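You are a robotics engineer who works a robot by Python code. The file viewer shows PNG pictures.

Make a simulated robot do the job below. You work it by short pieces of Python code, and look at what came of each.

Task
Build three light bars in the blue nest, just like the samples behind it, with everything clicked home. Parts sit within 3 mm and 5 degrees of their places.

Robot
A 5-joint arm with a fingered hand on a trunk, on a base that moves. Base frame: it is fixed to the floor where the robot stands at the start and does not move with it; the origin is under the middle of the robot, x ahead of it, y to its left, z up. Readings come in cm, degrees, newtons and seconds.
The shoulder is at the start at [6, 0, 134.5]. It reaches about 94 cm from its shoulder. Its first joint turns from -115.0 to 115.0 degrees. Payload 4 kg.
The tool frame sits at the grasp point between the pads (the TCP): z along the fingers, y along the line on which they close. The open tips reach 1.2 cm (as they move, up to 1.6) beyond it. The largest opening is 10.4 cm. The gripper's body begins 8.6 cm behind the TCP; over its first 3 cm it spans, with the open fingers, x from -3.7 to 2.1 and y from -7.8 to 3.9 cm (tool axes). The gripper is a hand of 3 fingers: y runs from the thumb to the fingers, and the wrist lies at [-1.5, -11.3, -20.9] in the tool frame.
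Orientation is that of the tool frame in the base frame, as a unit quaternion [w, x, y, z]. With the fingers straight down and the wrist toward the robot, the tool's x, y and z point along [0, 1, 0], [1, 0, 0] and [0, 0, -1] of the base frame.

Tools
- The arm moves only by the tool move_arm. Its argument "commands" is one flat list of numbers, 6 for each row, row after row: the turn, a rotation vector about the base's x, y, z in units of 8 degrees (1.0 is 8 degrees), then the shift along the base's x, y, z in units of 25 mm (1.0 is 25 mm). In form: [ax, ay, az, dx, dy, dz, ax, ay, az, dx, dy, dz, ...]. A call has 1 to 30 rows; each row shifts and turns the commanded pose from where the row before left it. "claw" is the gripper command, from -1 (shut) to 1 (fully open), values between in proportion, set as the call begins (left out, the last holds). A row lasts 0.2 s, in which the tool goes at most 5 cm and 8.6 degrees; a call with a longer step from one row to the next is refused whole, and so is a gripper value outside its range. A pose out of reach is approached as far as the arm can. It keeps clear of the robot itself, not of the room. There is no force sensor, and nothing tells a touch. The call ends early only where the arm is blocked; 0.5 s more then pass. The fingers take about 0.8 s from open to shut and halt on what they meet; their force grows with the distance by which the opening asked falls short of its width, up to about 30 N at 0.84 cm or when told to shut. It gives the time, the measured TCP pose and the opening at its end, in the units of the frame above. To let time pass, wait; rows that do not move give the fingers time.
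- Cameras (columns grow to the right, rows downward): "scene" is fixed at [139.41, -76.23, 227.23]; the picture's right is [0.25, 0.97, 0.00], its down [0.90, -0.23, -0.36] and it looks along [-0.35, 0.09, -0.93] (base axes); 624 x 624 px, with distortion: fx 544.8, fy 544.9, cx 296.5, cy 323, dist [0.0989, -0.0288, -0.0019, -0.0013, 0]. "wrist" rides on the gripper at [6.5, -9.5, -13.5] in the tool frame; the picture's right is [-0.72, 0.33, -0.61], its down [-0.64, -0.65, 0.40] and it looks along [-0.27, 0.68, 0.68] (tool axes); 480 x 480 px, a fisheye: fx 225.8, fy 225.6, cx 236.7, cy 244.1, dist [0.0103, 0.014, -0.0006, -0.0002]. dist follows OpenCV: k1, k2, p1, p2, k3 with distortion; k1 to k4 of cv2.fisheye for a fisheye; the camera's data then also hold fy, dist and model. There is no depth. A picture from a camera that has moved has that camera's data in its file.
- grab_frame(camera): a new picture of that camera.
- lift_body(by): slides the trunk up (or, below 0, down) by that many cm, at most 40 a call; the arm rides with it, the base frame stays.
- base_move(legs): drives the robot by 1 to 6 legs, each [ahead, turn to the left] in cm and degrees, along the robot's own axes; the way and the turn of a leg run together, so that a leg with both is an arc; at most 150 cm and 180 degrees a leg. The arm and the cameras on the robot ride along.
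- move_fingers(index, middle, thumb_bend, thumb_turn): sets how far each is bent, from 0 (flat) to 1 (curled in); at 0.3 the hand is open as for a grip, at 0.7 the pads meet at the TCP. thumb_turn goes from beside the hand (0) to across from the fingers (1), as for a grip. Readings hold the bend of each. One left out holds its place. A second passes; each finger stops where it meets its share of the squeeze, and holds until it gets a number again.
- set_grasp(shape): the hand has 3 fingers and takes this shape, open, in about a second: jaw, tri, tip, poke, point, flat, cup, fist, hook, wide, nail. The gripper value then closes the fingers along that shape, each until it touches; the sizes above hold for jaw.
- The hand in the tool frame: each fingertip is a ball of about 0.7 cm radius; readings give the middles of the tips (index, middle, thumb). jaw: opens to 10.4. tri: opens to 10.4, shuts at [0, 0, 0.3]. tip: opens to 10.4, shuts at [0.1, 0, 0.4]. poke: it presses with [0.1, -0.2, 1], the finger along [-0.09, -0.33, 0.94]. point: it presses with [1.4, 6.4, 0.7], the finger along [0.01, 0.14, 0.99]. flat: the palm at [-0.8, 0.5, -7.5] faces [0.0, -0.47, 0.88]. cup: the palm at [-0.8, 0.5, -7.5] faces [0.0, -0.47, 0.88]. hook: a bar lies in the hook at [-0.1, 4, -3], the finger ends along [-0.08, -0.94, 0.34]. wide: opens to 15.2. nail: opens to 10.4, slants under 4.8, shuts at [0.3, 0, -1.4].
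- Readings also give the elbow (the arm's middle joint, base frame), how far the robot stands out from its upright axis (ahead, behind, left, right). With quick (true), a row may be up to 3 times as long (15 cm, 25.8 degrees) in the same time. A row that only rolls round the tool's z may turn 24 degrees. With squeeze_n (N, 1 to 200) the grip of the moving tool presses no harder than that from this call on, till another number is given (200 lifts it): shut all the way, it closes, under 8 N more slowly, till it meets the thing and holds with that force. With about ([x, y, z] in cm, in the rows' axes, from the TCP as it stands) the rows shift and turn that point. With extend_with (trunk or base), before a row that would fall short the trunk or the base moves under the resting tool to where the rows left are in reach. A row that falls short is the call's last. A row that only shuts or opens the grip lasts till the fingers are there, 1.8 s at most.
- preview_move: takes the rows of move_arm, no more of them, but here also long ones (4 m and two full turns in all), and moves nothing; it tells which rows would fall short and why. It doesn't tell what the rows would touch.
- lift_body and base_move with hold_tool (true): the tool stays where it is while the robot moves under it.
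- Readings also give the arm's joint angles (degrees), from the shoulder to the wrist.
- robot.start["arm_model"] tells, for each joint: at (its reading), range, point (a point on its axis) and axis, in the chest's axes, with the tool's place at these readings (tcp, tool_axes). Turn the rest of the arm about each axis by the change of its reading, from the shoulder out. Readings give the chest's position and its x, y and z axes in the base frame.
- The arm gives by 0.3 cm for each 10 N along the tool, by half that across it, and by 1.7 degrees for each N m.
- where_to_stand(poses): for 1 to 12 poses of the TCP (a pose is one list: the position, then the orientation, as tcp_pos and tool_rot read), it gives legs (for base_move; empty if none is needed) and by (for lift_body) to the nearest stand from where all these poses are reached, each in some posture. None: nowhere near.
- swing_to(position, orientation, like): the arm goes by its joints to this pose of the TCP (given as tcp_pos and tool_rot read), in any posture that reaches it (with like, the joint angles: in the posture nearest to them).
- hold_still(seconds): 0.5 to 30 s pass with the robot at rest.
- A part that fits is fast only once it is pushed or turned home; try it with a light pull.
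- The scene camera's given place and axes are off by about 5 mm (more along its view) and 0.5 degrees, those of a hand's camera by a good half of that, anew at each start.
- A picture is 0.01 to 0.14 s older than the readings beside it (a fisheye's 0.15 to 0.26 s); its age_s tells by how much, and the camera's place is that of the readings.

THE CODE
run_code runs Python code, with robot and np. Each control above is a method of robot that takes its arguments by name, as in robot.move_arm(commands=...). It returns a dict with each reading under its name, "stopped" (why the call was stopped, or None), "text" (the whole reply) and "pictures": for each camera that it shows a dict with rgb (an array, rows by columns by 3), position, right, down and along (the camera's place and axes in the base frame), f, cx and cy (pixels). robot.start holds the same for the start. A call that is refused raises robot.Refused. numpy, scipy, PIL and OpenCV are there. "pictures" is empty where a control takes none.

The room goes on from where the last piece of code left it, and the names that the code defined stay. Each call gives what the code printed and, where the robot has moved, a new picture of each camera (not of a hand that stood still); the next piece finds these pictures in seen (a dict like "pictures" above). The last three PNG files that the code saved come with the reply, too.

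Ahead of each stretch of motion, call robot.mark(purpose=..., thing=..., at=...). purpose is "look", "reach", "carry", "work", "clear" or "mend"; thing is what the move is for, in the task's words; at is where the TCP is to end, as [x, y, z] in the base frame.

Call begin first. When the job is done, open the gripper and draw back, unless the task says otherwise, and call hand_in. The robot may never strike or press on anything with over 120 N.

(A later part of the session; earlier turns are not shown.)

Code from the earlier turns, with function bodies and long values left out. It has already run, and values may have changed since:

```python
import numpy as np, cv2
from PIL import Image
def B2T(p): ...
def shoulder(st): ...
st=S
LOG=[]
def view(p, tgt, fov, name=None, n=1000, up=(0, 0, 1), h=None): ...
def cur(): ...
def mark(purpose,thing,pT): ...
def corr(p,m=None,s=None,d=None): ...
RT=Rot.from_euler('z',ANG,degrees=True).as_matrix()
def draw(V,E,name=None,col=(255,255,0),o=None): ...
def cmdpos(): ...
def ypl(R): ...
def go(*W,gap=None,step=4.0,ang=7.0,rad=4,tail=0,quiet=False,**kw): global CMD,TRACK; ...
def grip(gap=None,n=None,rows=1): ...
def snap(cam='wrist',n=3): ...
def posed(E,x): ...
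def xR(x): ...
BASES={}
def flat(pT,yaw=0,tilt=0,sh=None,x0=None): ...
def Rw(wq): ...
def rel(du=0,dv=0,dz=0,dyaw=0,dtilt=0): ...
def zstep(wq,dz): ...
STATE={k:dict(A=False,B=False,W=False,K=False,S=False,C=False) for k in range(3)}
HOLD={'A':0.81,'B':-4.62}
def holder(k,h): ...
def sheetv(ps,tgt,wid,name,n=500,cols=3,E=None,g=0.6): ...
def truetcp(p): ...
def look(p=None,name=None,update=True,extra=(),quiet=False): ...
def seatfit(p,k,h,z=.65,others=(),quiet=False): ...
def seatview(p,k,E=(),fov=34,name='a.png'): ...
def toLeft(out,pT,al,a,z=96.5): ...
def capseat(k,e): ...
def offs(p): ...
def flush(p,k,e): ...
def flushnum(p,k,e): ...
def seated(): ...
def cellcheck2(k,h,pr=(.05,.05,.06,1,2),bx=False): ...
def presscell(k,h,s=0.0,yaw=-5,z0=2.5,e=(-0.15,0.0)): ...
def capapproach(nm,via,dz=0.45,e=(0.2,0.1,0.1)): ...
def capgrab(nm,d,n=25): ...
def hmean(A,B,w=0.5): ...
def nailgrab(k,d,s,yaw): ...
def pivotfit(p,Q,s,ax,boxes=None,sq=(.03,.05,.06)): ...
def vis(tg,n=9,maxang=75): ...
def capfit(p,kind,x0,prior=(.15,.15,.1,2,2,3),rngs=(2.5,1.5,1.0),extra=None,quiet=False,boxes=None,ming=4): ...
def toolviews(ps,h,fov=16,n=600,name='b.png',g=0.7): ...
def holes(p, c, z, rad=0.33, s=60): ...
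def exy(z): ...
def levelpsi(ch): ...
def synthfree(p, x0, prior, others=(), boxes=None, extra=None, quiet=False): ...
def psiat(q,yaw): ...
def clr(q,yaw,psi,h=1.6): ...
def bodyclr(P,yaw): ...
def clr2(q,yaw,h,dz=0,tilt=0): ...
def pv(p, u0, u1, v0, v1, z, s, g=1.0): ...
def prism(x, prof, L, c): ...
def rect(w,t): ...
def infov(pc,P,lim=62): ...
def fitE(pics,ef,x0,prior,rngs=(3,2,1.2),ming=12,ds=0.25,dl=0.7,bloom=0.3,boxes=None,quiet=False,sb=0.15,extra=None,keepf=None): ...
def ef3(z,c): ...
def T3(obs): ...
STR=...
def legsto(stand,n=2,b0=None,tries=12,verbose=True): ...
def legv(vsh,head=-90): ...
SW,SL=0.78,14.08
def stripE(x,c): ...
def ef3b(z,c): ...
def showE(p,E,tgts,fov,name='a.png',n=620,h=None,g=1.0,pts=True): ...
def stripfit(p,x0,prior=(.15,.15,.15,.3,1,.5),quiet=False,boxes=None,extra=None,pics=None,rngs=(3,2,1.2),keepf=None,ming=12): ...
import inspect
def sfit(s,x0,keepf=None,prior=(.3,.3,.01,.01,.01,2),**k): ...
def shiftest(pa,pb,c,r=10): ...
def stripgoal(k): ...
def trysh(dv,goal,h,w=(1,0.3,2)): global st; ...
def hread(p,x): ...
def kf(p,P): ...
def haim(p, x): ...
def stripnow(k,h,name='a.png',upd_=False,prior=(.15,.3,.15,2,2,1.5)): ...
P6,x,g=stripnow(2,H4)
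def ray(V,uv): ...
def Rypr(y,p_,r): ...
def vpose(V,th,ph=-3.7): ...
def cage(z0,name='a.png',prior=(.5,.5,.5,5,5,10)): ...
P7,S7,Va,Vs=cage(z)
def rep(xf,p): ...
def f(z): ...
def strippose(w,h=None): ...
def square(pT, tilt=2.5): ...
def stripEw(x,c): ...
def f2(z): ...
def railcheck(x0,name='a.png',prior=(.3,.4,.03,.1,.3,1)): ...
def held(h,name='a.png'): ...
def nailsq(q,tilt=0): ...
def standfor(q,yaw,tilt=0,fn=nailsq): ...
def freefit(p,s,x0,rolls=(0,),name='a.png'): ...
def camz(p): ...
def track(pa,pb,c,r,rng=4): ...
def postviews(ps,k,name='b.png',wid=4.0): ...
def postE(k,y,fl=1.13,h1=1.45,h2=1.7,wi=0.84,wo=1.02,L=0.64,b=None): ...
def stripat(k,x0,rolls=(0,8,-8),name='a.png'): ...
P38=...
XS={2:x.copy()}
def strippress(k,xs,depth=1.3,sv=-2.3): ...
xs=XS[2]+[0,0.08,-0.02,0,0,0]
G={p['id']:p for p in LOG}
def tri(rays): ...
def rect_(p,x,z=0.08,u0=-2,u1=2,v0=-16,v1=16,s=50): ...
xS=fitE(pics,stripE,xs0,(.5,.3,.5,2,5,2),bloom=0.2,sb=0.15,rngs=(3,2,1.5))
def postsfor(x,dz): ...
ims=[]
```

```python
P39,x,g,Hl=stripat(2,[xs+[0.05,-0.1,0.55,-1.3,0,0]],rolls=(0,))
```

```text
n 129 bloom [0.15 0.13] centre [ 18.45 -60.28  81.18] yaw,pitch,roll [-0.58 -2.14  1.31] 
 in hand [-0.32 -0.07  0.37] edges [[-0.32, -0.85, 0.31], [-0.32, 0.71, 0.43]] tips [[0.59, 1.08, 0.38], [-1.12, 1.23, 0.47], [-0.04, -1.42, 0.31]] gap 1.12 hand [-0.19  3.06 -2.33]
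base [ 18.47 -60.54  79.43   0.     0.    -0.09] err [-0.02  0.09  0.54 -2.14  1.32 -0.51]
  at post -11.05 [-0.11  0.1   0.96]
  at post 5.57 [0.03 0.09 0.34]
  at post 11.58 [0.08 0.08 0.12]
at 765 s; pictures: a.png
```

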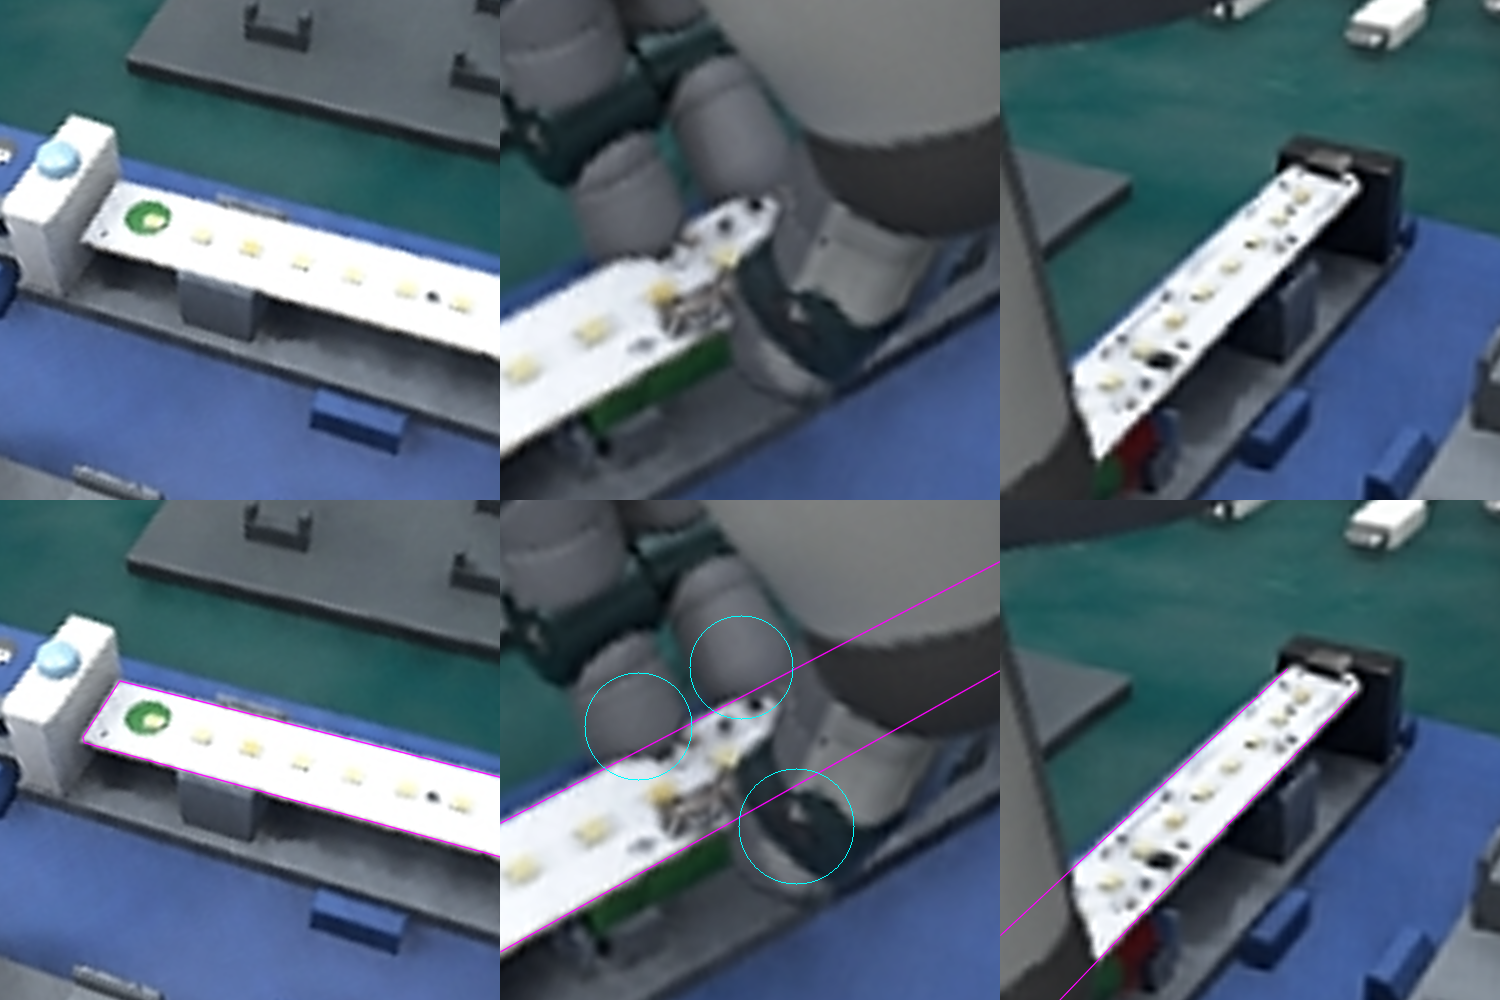

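```python
mark('mend','LED strip',B2T(cur()[0])-[0,0,0.38])
go(rel(du=0.03,dz=-0.38,dyaw=0.15),step=0.15,tail=2)
P40,x,g,Hl=stripat(2,[g+[0,0.09,0.18,-0.4,0,-0.2]],rolls=(0,))
zlow=(x[:3]+xR(x)@[0,-11.22,0])[2]-g[2]
if zlow<0.35:
    grip(2.2,rows=3)
    P41,x,g,Hl=stripat(2,[g+[0,0.09,0.06,0,0,0]],rolls=(0,));XS[2]=x.copy()
    postviews([P40,P41],2)
```

```text
t 766.4 tcp [ 18.48 -59.9   81.2 ] yaw,tilt,lean [ 0.05  2.96 -2.71] gap 1.12 rows 6 err [0.09 0.07 0.05] rot [-0.08  0.04 -0.03]
n 128 bloom [0.15 0.14] centre [ 18.45 -60.34  80.82] yaw,pitch,roll [-0.06 -0.56  1.72] 
 in hand [-0.37 -0.07  0.37] edges [[-0.37, -0.85, 0.31], [-0.37, 0.71, 0.44]] tips [[0.45, 1.1, 0.38], [-1.12, 1.23, 0.47], [-0.04, -1.42, 0.31]] gap 1.12 hand [ 0.15  2.95 -2.52]
base [ 18.43 -60.55  79.43   0.     0.    -0.06] err [ 0.02  0.04  0.18 -0.56  1.72 -0.02]
  at post -11.05 [0.02 0.04 0.29]
  at post 5.57 [0.02 0.04 0.12]
  at post 11.58 [0.02 0.04 0.07]
t 767.8 tcp [ 18.48 -59.91  81.21] [ 0.05  2.96 -2.71] gap 2.08 bend [0.62, 0.62, 0.62, 1.0] tips [[0.64, 1.76, 0.41], [-1.12, 1.8, 0.43], [0.05, -1.87, 0.28]]
n 131 bloom [0.15 0.14] centre [ 18.43 -60.36  80.7 ] yaw,pitch,roll [ 0.06 -0.03  1.3 ] 
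 in hand [-0.38 -0.1   0.5 ] edges [[-0.38, -0.87, 0.44], [-0.38, 0.68, 0.56]] tips [[0.64, 1.76, 0.41], [-1.12, 1.8, 0.43], [0.05, -1.87, 0.28]] gap 2.08 hand [ 0.15  2.97 -2.53]
base [ 18.42 -60.55  79.43   0.     0.    -0.02] err [ 0.01  0.02  0.06 -0.03  1.3   0.08]
  at post -11.05 [0.03 0.02 0.06]
  at post 5.57 [0.   0.02 0.05]
  at post 11.58 [-0.    0.02  0.05]
at 768 s; pictures: scene, wrist, a.png, b.png
```

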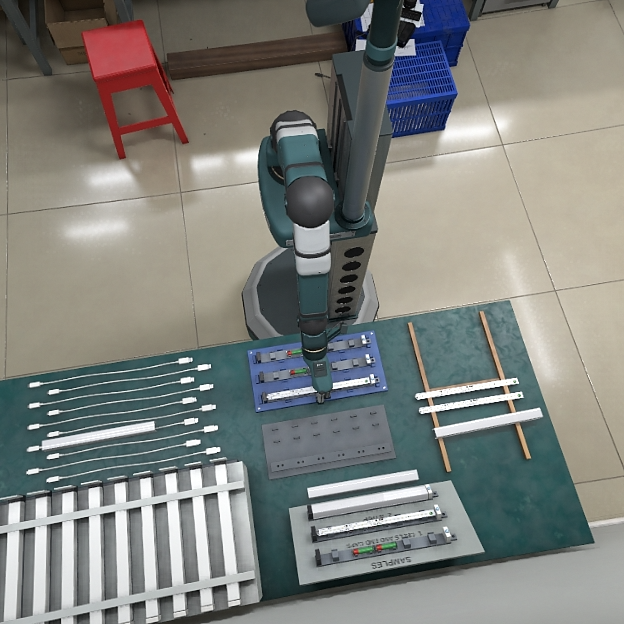

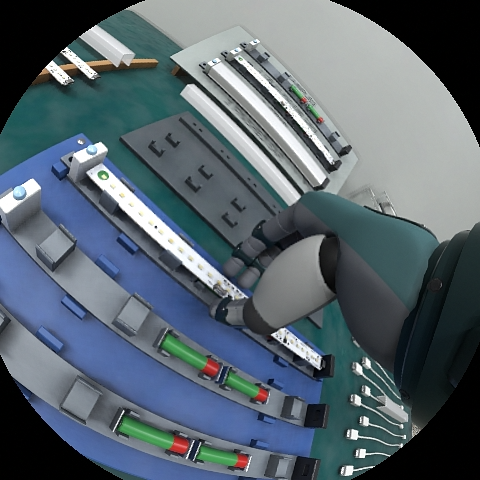

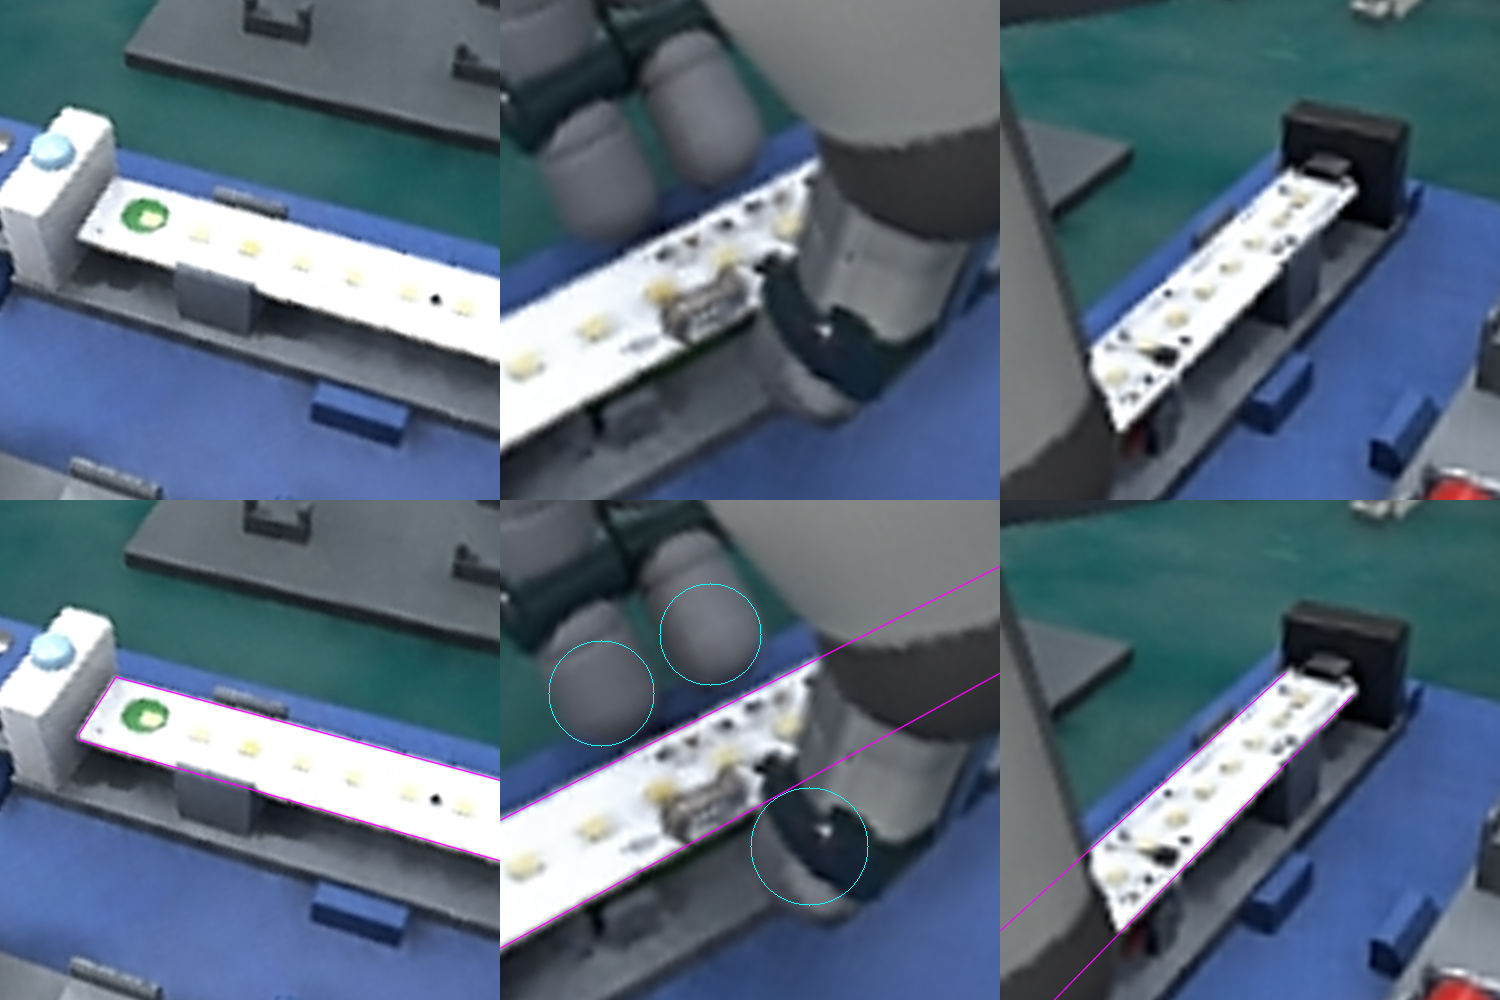

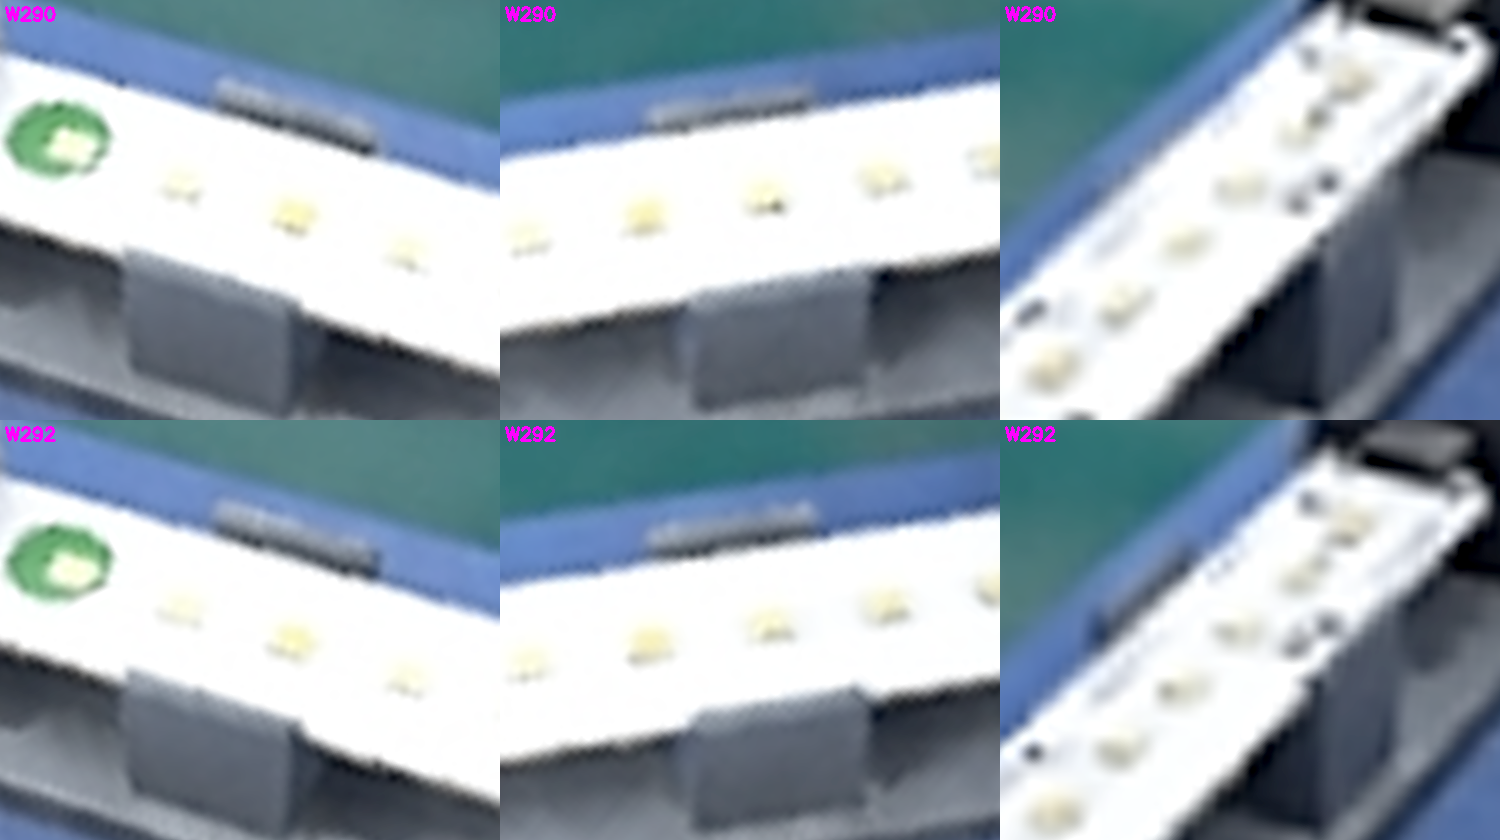

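```python
import inspect
print(cur(), shoulder(st))
```

```text
(array([105.06, -60.68,  81.21]), array([[ 0.09,  0.99,  0.05],
       [ 0.99, -0.09, -0.05],
       [-0.05,  0.05, -1.  ]])) [ 52.05 -54.22 118.51]
at 768 s; pictures: none, as the robot has not moved
```

```python
p=snap();s=snap('scene',n=6)
Image.fromarray(cv2.resize(p['rgb'],None,fx=2,fy=2,interpolation=cv2.INTER_CUBIC)).save('a.png')
Image.fromarray(cv2.resize(s['rgb'],None,fx=2,fy=2,interpolation=cv2.INTER_CUBIC)).save('b.png')
print(STATE,BASES,XS,STR)
print(robot.start['text'][:3000])
```

```text
{0: {'A': True, 'B': True, 'W': True, 'K': True, 'S': False, 'C': False}, 1: {'A': True, 'B': True, 'W': True, 'K': True, 'S': False, 'C': False}, 2: {'A': True, 'B': True, 'W': True, 'K': True, 'S': False, 'C': False}} {2: array([ 18.41, -60.58,  79.43,   0.  ,   0.  ,   0.04]), 1: array([ 12.6 , -60.56,  79.43,   0.  ,   0.  ,   0.09]), 0: array([  6.79, -60.55,  79.43,   0.  ,   0.  ,   0.05])} {2: array([ 18.43, -60.36,  80.7 ,  -0.03,   1.3 ,   0.05])} {0: array([ 20.69, -20.21,  79.2 ,   0.  ,   0.  ,   0.  ]), 1: array([ 24.72, -20.21,  79.2 ,   0.  ,   0.  ,   0.04]), 2: array([ 28.75, -20.18,  79.2 ,   0.  ,   0.  ,   0.04])}
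clock: 0.0
tcp_pos: [36.86, 24.71, 102.13]
tool_rot: [0.096, 0.45, 0.858, 0.227]
finger_gap: 10.37
shape: jaw
bend: [0.3, 0.3, 0.3, 0.97]
fingertips: [[0.68, 5.8, 0.24], [-1.12, 5.91, 0.43], [0.08, -5.95, 0.17]]
joint angles: [-36.2, 59.0, 0.0, 146.0, 0.0, -90.7, 2.5]
elbow: [30.69, 18.27, 148.83]
trunk travel left (down, up): [-85.8, 13.2]
robot x, y, heading: [0.07, -0.06, 0.1]
stands out: [43.1, 28.6, 32.6, 32.6]
chest position: [-0.05, 0.11, 134.49]
chest axes: [[1.0, 0.0, 0.0], [0.0, 1.0, -0.0002], [0.0, 0.0002, 1.0]]
at 768 s; pictures: a.png, b.png
```

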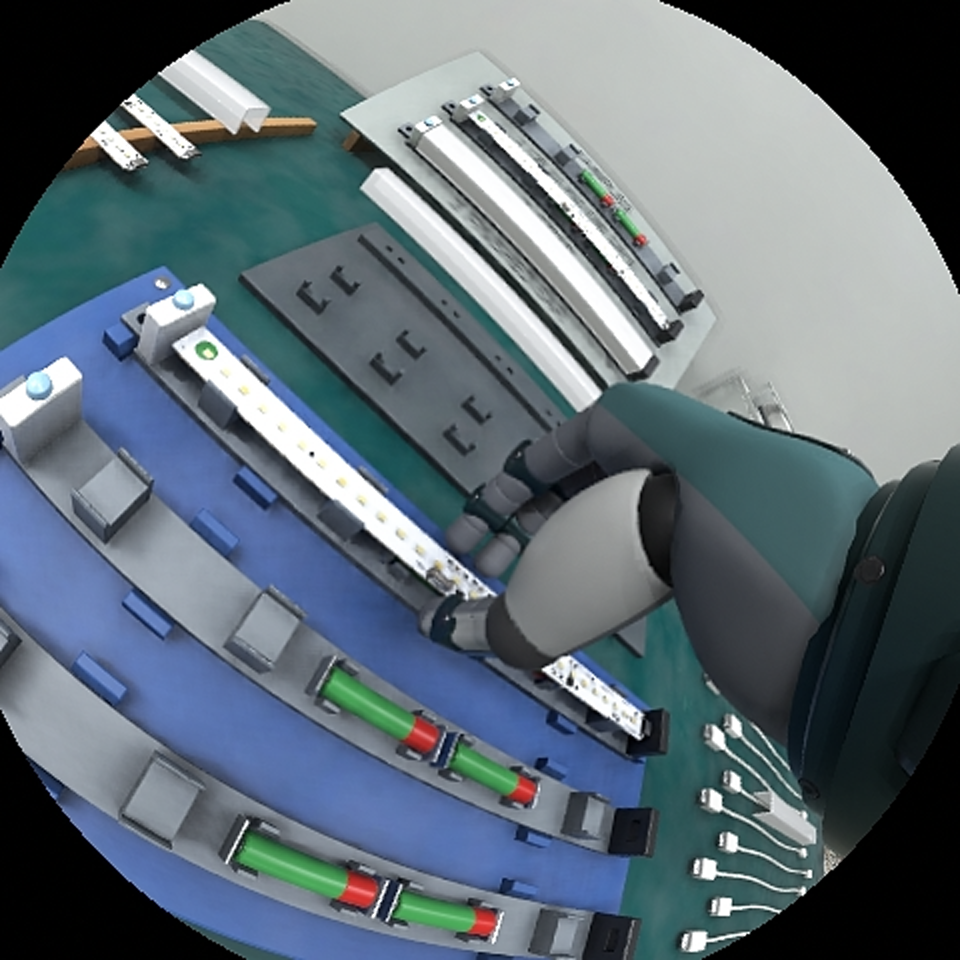

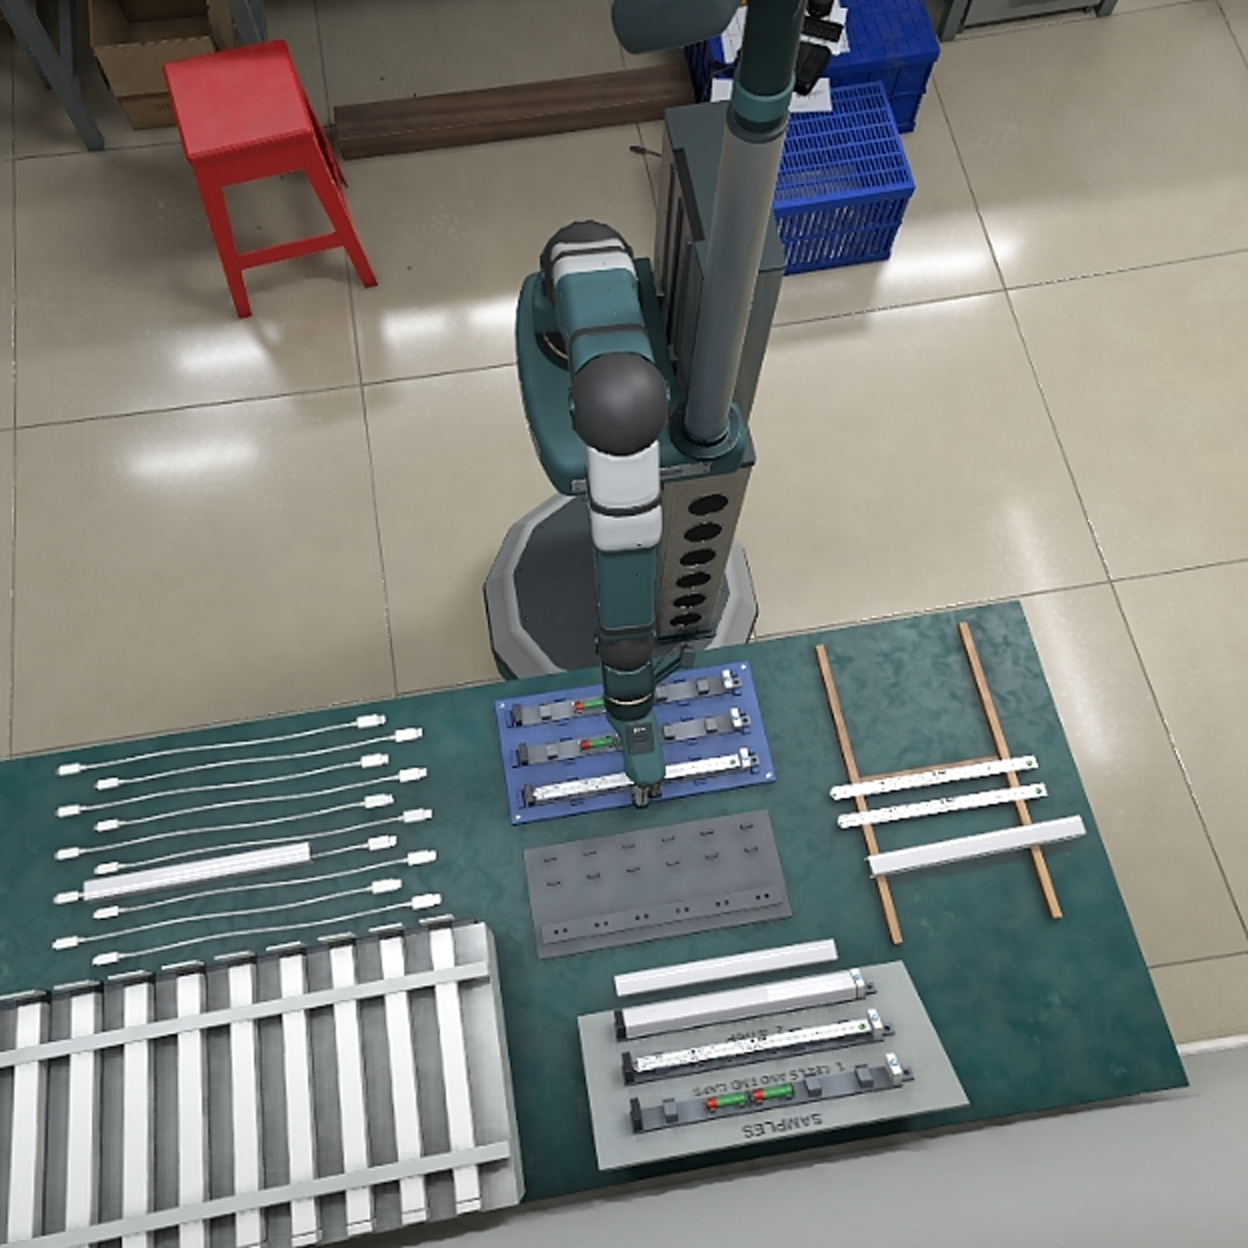

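```python
FMID=np.array([-0.25,0.7,0.4])
def postpose(xs,sv,z,tilt=-6):
    q=xs[:3]+xR(xs)@[0,sv,0];q[2]=z
    w=square(q+[-0.7,0,0.3],tilt)
    for i in range(2): w=square(q-Rw(w)@FMID,tilt)
    return w
xs=XS[2].copy();zt=xs[2]+0.08+0.7
for sv in(-11.25,11.35,5.35):
    w=postpose(xs,sv,zt);print(np.round(w,2),ypl(RT@Rw(w)),[np.round(np.array(w[:3])+Rw(w)@f,2).tolist() for f in ([0.6,0.7,0.4],[-1.1,0.7,0.4],[0,-0.8,0.3])])
w=postpose(xs,-11.25,zt)
mark('work','LED strip',w)
go(rel(dz=82.5-B2T(cmdpos())[2]),step=1.2,quiet=True)
go(zstep(w,0.9),zstep(w,0.45),gap=0,squeeze_n=8,step=3,rad=0.4,tail=2)
pa=snap();look(pa,update=False);t,R=truetcp(pa);print(t,[np.round(t+R@f,2).tolist() for f in st['fingertips']])
print(stripfit(pa,xs,prior=(.01,.2,.2,.5,1,.03),quiet=True)-xs)
showE(pa,stripE(xs,B2T(corr(pa)['position'])),[xs[:3]+[0,11,0],xs[:3]+[0,0,0],xs[:3]+[0,-11,0]],[20,30,30],n=500)
```

```text
[ 17.88 -71.19  81.95  31.     0.  ] [-15.36  -6.    -0.  ] [[18.67, -70.79, 81.48], [18.22, -72.43, 81.48], [17.08, -70.97, 81.73]]
[ 17.74 -48.86  81.95  31.     0.  ] [ 8.51 -6.   -0.  ] [[18.29, -48.17, 81.48], [18.55, -49.85, 81.48], [16.92, -48.98, 81.73]]
[ 17.76 -54.78  81.95  31.     0.  ] [ 2.14 -6.   -0.  ] [[18.39, -54.16, 81.48], [18.46, -55.86, 81.48], [16.94, -54.81, 81.73]]
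t 770.6 tcp [ 17.78 -71.3   82.33] yaw,tilt,lean [-15.38  -6.17  -0.05] gap 0.0 rows 7 err [-0.1  -0.1  -0.07] rot [-0.    0.17 -0.02]
W296 d [ 0.02  0.01  0.09 -0.07 -0.33  0.03] sd [0.01 0.01 0.01] holes 0 mad 0.09 bases [[6.8, -60.54, 0.07], [12.6, -60.54, 0.06], [18.46, -60.55, -0.01]]
   true tcp [ 17.83 -71.34  82.36] true-aim [-0.04 -0.15 -0.04] ypl [-15.23  -5.91   0.02]
[ 17.83 -71.34  82.36] [[18.38, -70.93, 81.89], [17.82, -72.5, 81.98], [17.37, -71.3, 82.24]]
[-0.   -0.    0.02 -0.06 -0.29 -0.  ]
at 771 s; pictures: scene, wrist, a.png
```

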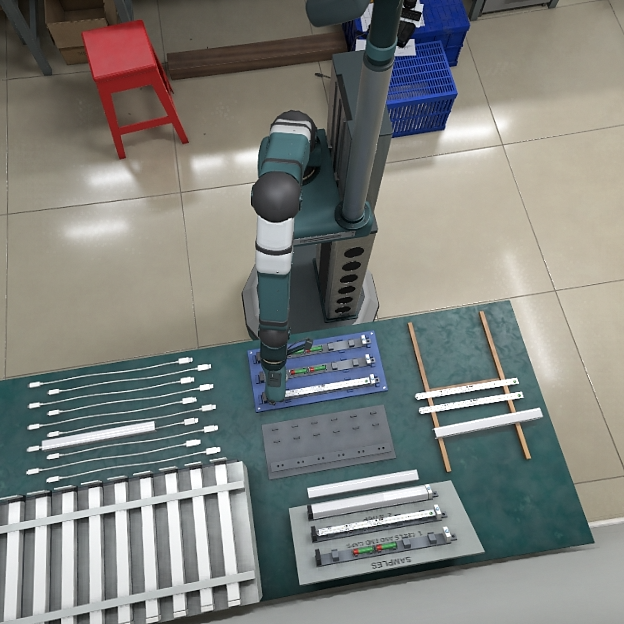

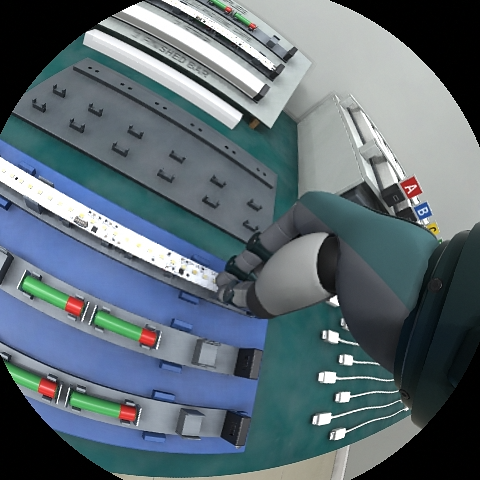

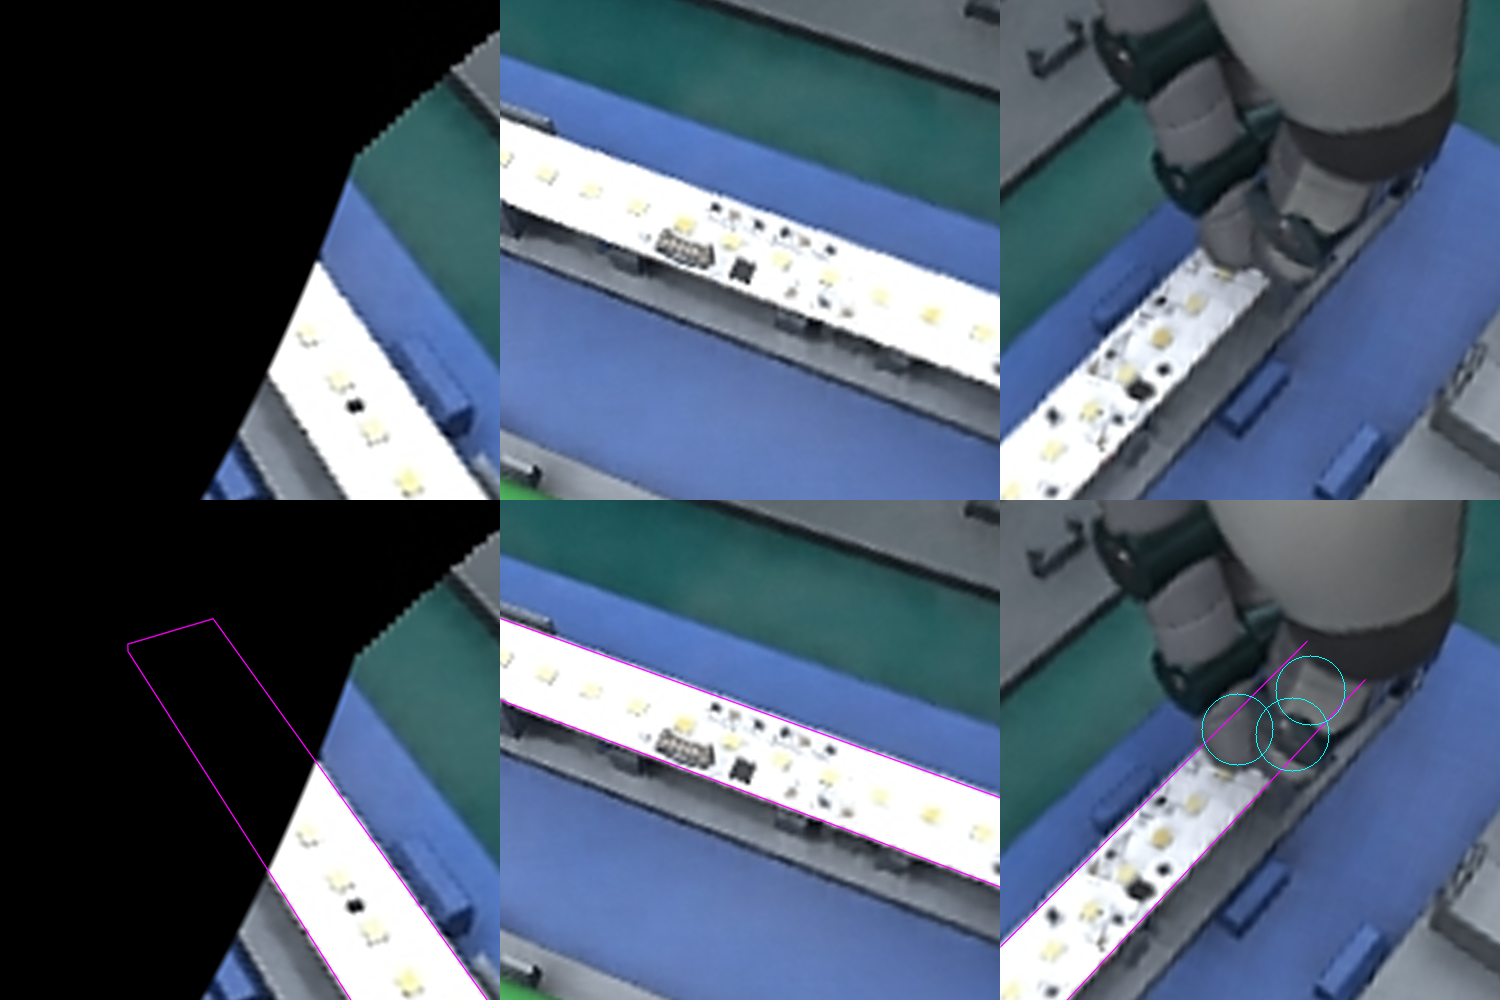

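```python
FMID=np.array([-0.25,0.33,0.4])
w=postpose(xs,-11.15,zt)
go(zstep(w,0.15),step=0.6,quiet=True)
go(zstep(w,-1.5),step=0.45,tail=3);F=(B2T(cur()[0])[2]-B2T(cmdpos())[2])/0.03;print('force about %.0f N'%F,st['fingertips'])
pb=snap();look(pb,update=False);t,R=truetcp(pb);print(t,[np.round(t+R@f,2).tolist() for f in st['fingertips']])
print(stripfit(pb,xs,prior=(.01,.2,.2,.5,1,.03),quiet=True)-xs)
showE(pb,stripE(xs,B2T(corr(pb)['position'])),[xs[:3]+[0,5,0],xs[:3]+[0,-3,0],xs[:3]+[0,-11,0]],[20,30,30],n=500)
```

```text
t 773.0 tcp [ 18.44 -71.07  81.93] yaw,tilt,lean [-15.38  -5.85   0.01] gap 0.0 rows 8 err [0.21 0.12 1.52] rot [-0.03 -0.15 -0.13]
force about 51 N [[0.59, 0.15, 0.29], [-1.12, 0.33, 0.34], [-0.24, -0.58, 0.31]]
W297 d [ 0.09  0.01  0.01  0.05 -0.08  0.08] sd [0.01 0.01 0.01] holes 0 mad 0.08 bases [[6.8, -60.54, 0.07], [12.59, -60.54, 0.03], [18.47, -60.67, 0.02]]
   true tcp [ 18.45 -71.21  82.01] true-aim [ 0.21 -0.02  1.6 ] ypl [-15.19  -5.77   0.09]
[ 18.45 -71.21  82.01] [[18.72, -70.67, 81.71], [18.44, -72.37, 81.64], [17.8, -71.28, 81.76]]
[-0.   -0.    0.02  0.15 -0.31 -0.  ]
at 773 s; pictures: scene, wrist, a.png
```

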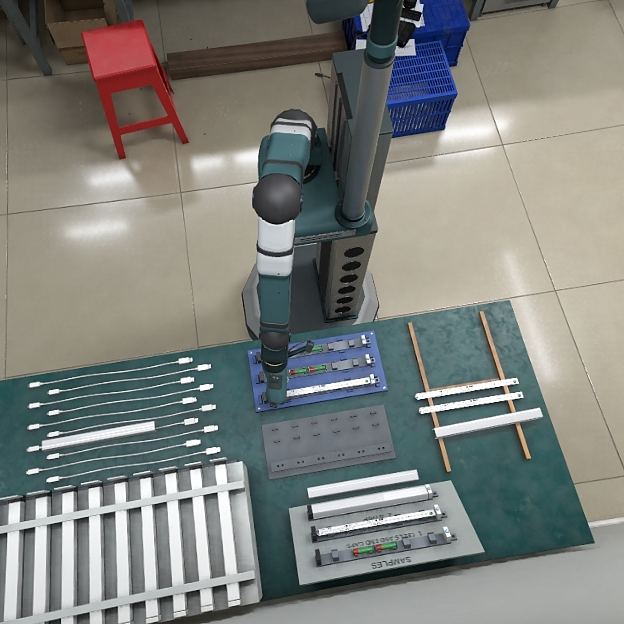

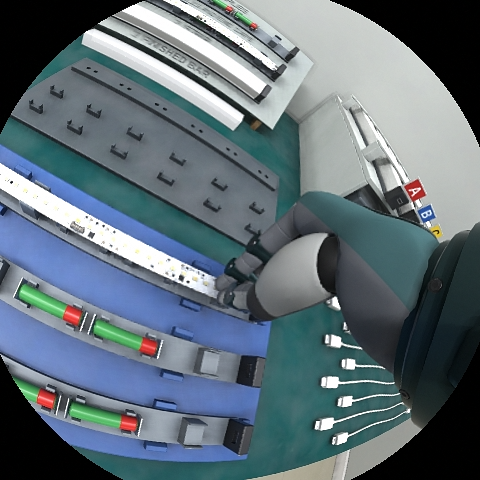

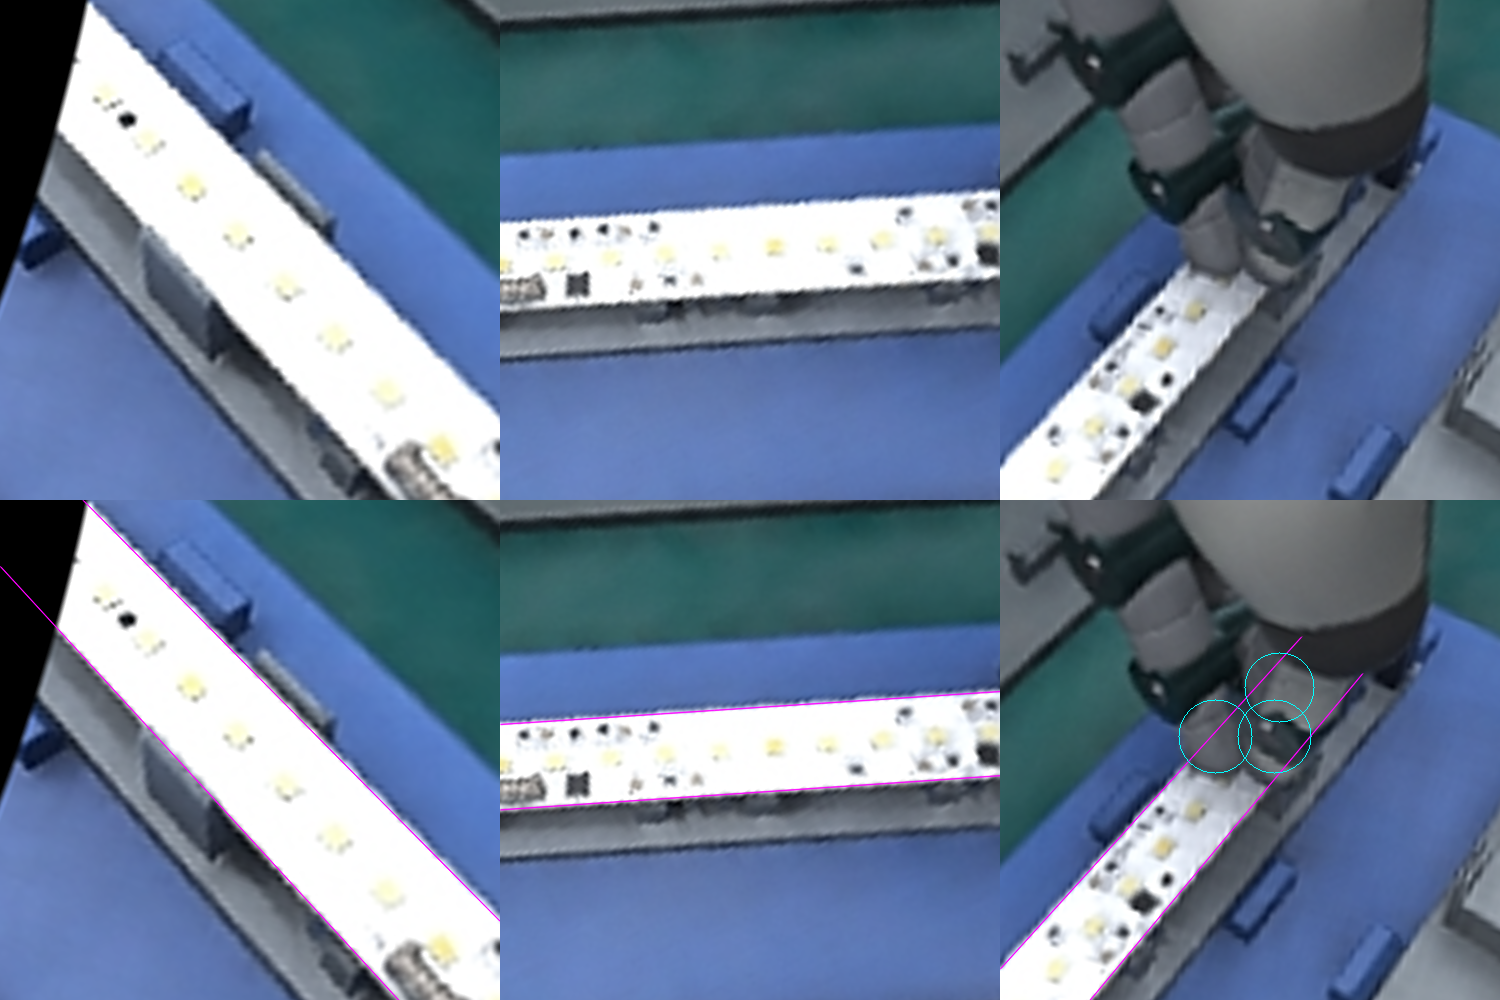

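```python
def presstrip(xs,sv,depth,tilt=-3,hover=0.5):
    w=postpose(xs,sv,zt,tilt);w[0]-=0.1
    pc=B2T(cmdpos());z=w[2]+hover
    go(rel(dz=z-pc[2]),zstep(w,hover),zstep(w,0.1),step=3,rad=0.3,quiet=True)
    go(zstep(w,-depth),step=0.45,tail=3);F=(B2T(cur()[0])[2]-B2T(cmdpos())[2])/0.03;print('force about %.0f N'%F,st['fingertips'])
    pb=snap();look(pb,update=False,quiet=True);t,R=truetcp(pb);print(t,[np.round(t+R@f,2).tolist() for f in st['fingertips']])
    print(stripfit(pb,xs,prior=(.01,.2,.2,.5,1,.03),quiet=True)-xs)
    return pb
pb1=presstrip(xs,-9.1,1.7)
mark('work','LED strip',postpose(xs,8.5,zt))
pb2=presstrip(xs,8.5,2.1,hover=0.9)
postviews([pb1,pb2],2)
```

```text
t 776.4 tcp [ 18.5  -69.23  81.91] yaw,tilt,lean [-13.47  -2.16   0.14] gap 0.0 rows 9 err [ 0.41 -0.09  1.72] rot [-0.06 -0.85 -0.3 ]
force about 57 N [[0.48, -0.13, 0.2], [-1.14, 0.16, 0.15], [-0.17, -0.73, 0.35]]
[ 18.67 -69.27  81.88] [[18.65, -68.77, 81.69], [18.56, -70.42, 81.72], [17.91, -69.27, 81.56]]
[ 0.   -0.    0.04  0.18 -0.06 -0.  ]
t 780.4 tcp [ 18.48 -51.36  81.76] yaw,tilt,lean [ 5.34 -2.11  0.33] gap 0.0 rows 9 err [0.49 0.28 1.97] rot [ 0.41 -0.86 -0.22]
force about 65 N [[0.46, -0.28, 0.2], [-1.05, -0.01, 0.21], [-0.29, -0.8, 0.27]]
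   base 2 seems moved by [ 0.03  0.15  0.    0.    0.   -0.09]
[ 18.55 -51.33  81.79] [[18.22, -50.9, 81.6], [18.63, -52.38, 81.57], [17.77, -51.69, 81.54]]
[ 0.   -0.13  0.    0.15  0.21 -0.  ]
at 780 s; pictures: scene, wrist, b.png
```

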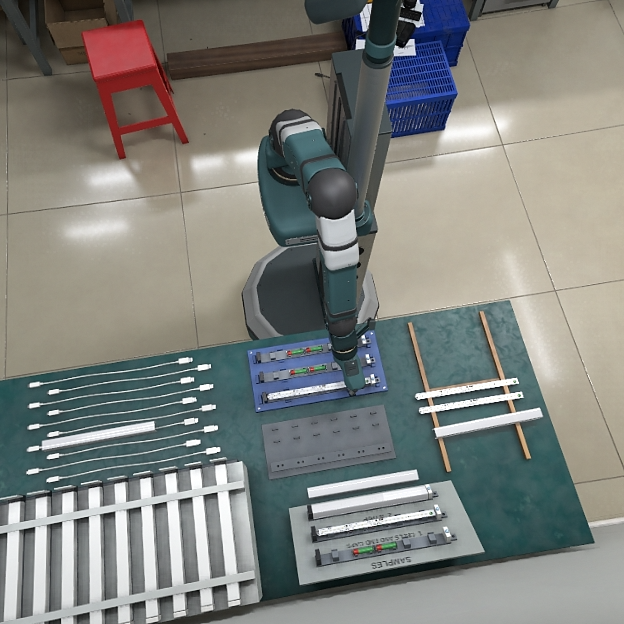

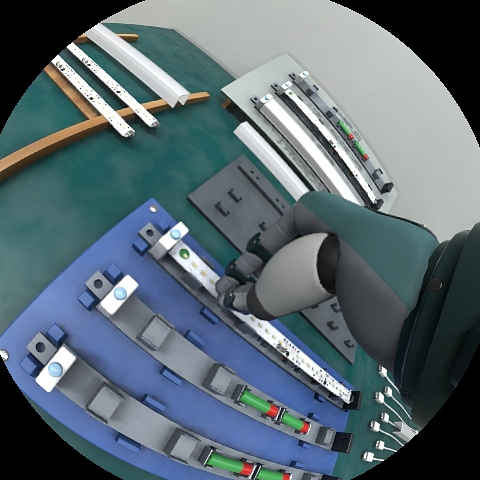

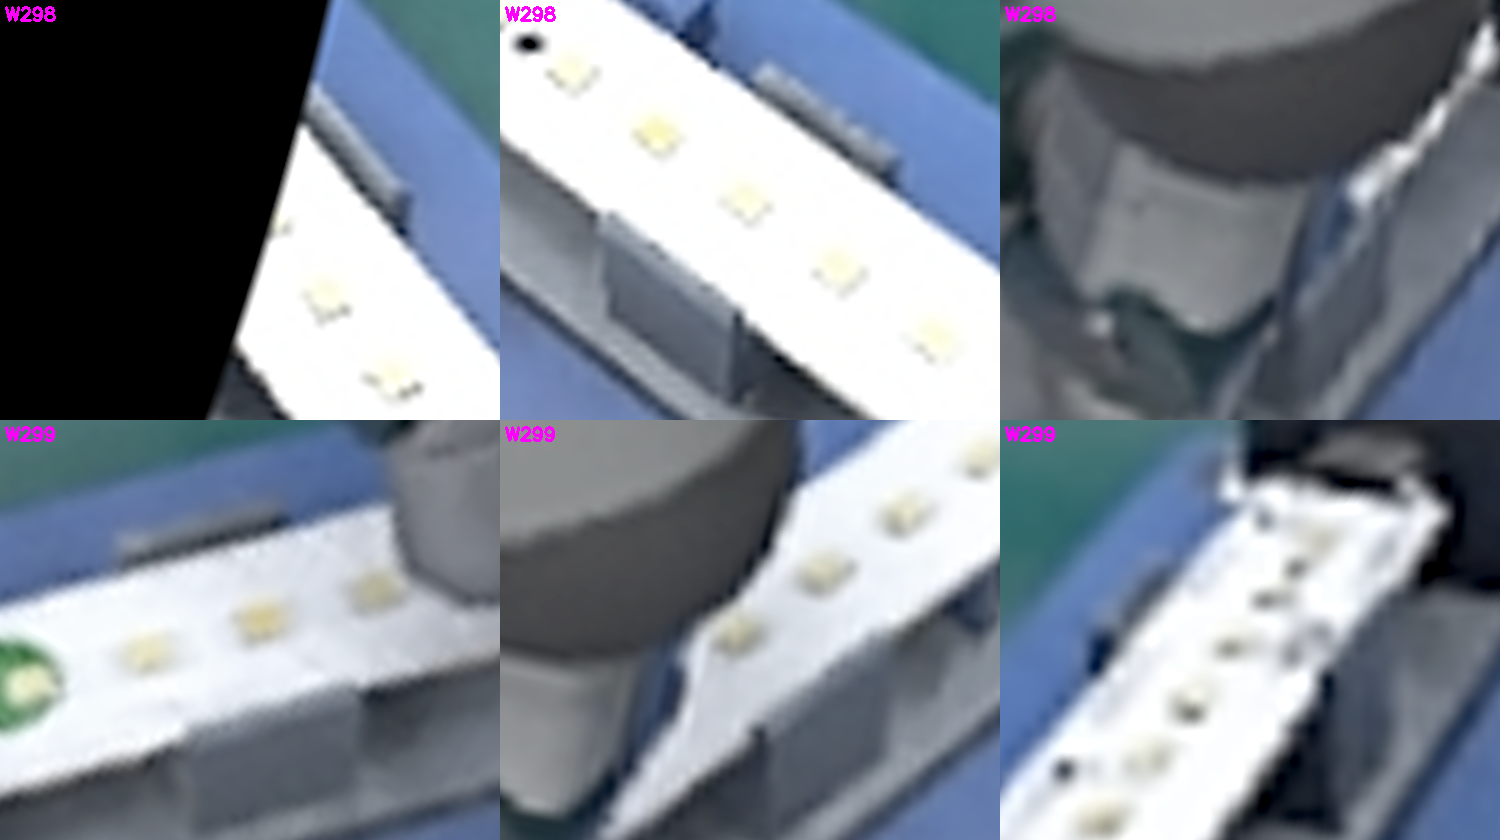

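```python
q=np.array([BASES[2][0]+0.04,-59.9,81.2])
wq=flat(q,0,3);print(wq,ypl(RT@Rw(wq)))
mark('work','LED strip',q)
go(rel(dz=82.5-B2T(cmdpos())[2]),step=1.5,quiet=True)
go(zstep(wq,1.3),zstep(wq,0.7),gap=2.2,squeeze_n=11,step=3,rad=0.4,tail=2)
p=snap();look(p,update=False);t,R=truetcp(p);print(t,[np.round(t+R@f,2).tolist() for f in st['fingertips']])
x=stripfit(p,xs,prior=(.1,.2,.05,.5,1,.5));print(x-xs)
showE(p,stripE(x,B2T(corr(p)['position'])),[xs[:3]+[0,11,0],xs[:3]+[0,0,0],xs[:3]+[0,-11,0]],[25,22,22],n=500)
```

```text
[np.float64(18.45072308982502), np.float64(-59.9), np.float64(81.2), np.float64(40.061324970644044), np.float64(3.6730087393462845)] [-0.    3.   -2.37]
t 783.1 tcp [ 18.4  -59.75  81.81] yaw,tilt,lean [ 0.04  2.95 -2.38] gap 2.26 rows 6 err [-0.05  0.15 -0.09] rot [-0.02  0.05  0.12]
W300 d [-0.03  0.05  0.02  0.06 -0.1   0.11] sd [0.01 0.02 0.01] holes 0 mad 0.06 bases [[6.79, -60.53, 0.04], [12.59, -60.53, 0.01], [18.44, -60.51, -0.04]]
   true tcp [ 18.43 -59.83  81.84] true-aim [-0.01  0.07 -0.04] ypl [ 0.01  3.06 -2.39]
[ 18.43 -59.83  81.84] [[20.3, -59.21, 81.58], [20.28, -60.92, 81.57], [16.54, -59.85, 81.41]]
fit [ 18.47 -60.19  80.7    0.16   1.59  -0.09] 
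 sd [0.03 0.05 0.05 0.33 0.77 0.26] bloom [0.12] n [70] mad 0.11
[ 0.04  0.17  0.01  0.19  0.28 -0.14]
at 783 s; pictures: scene, wrist, a.png
```

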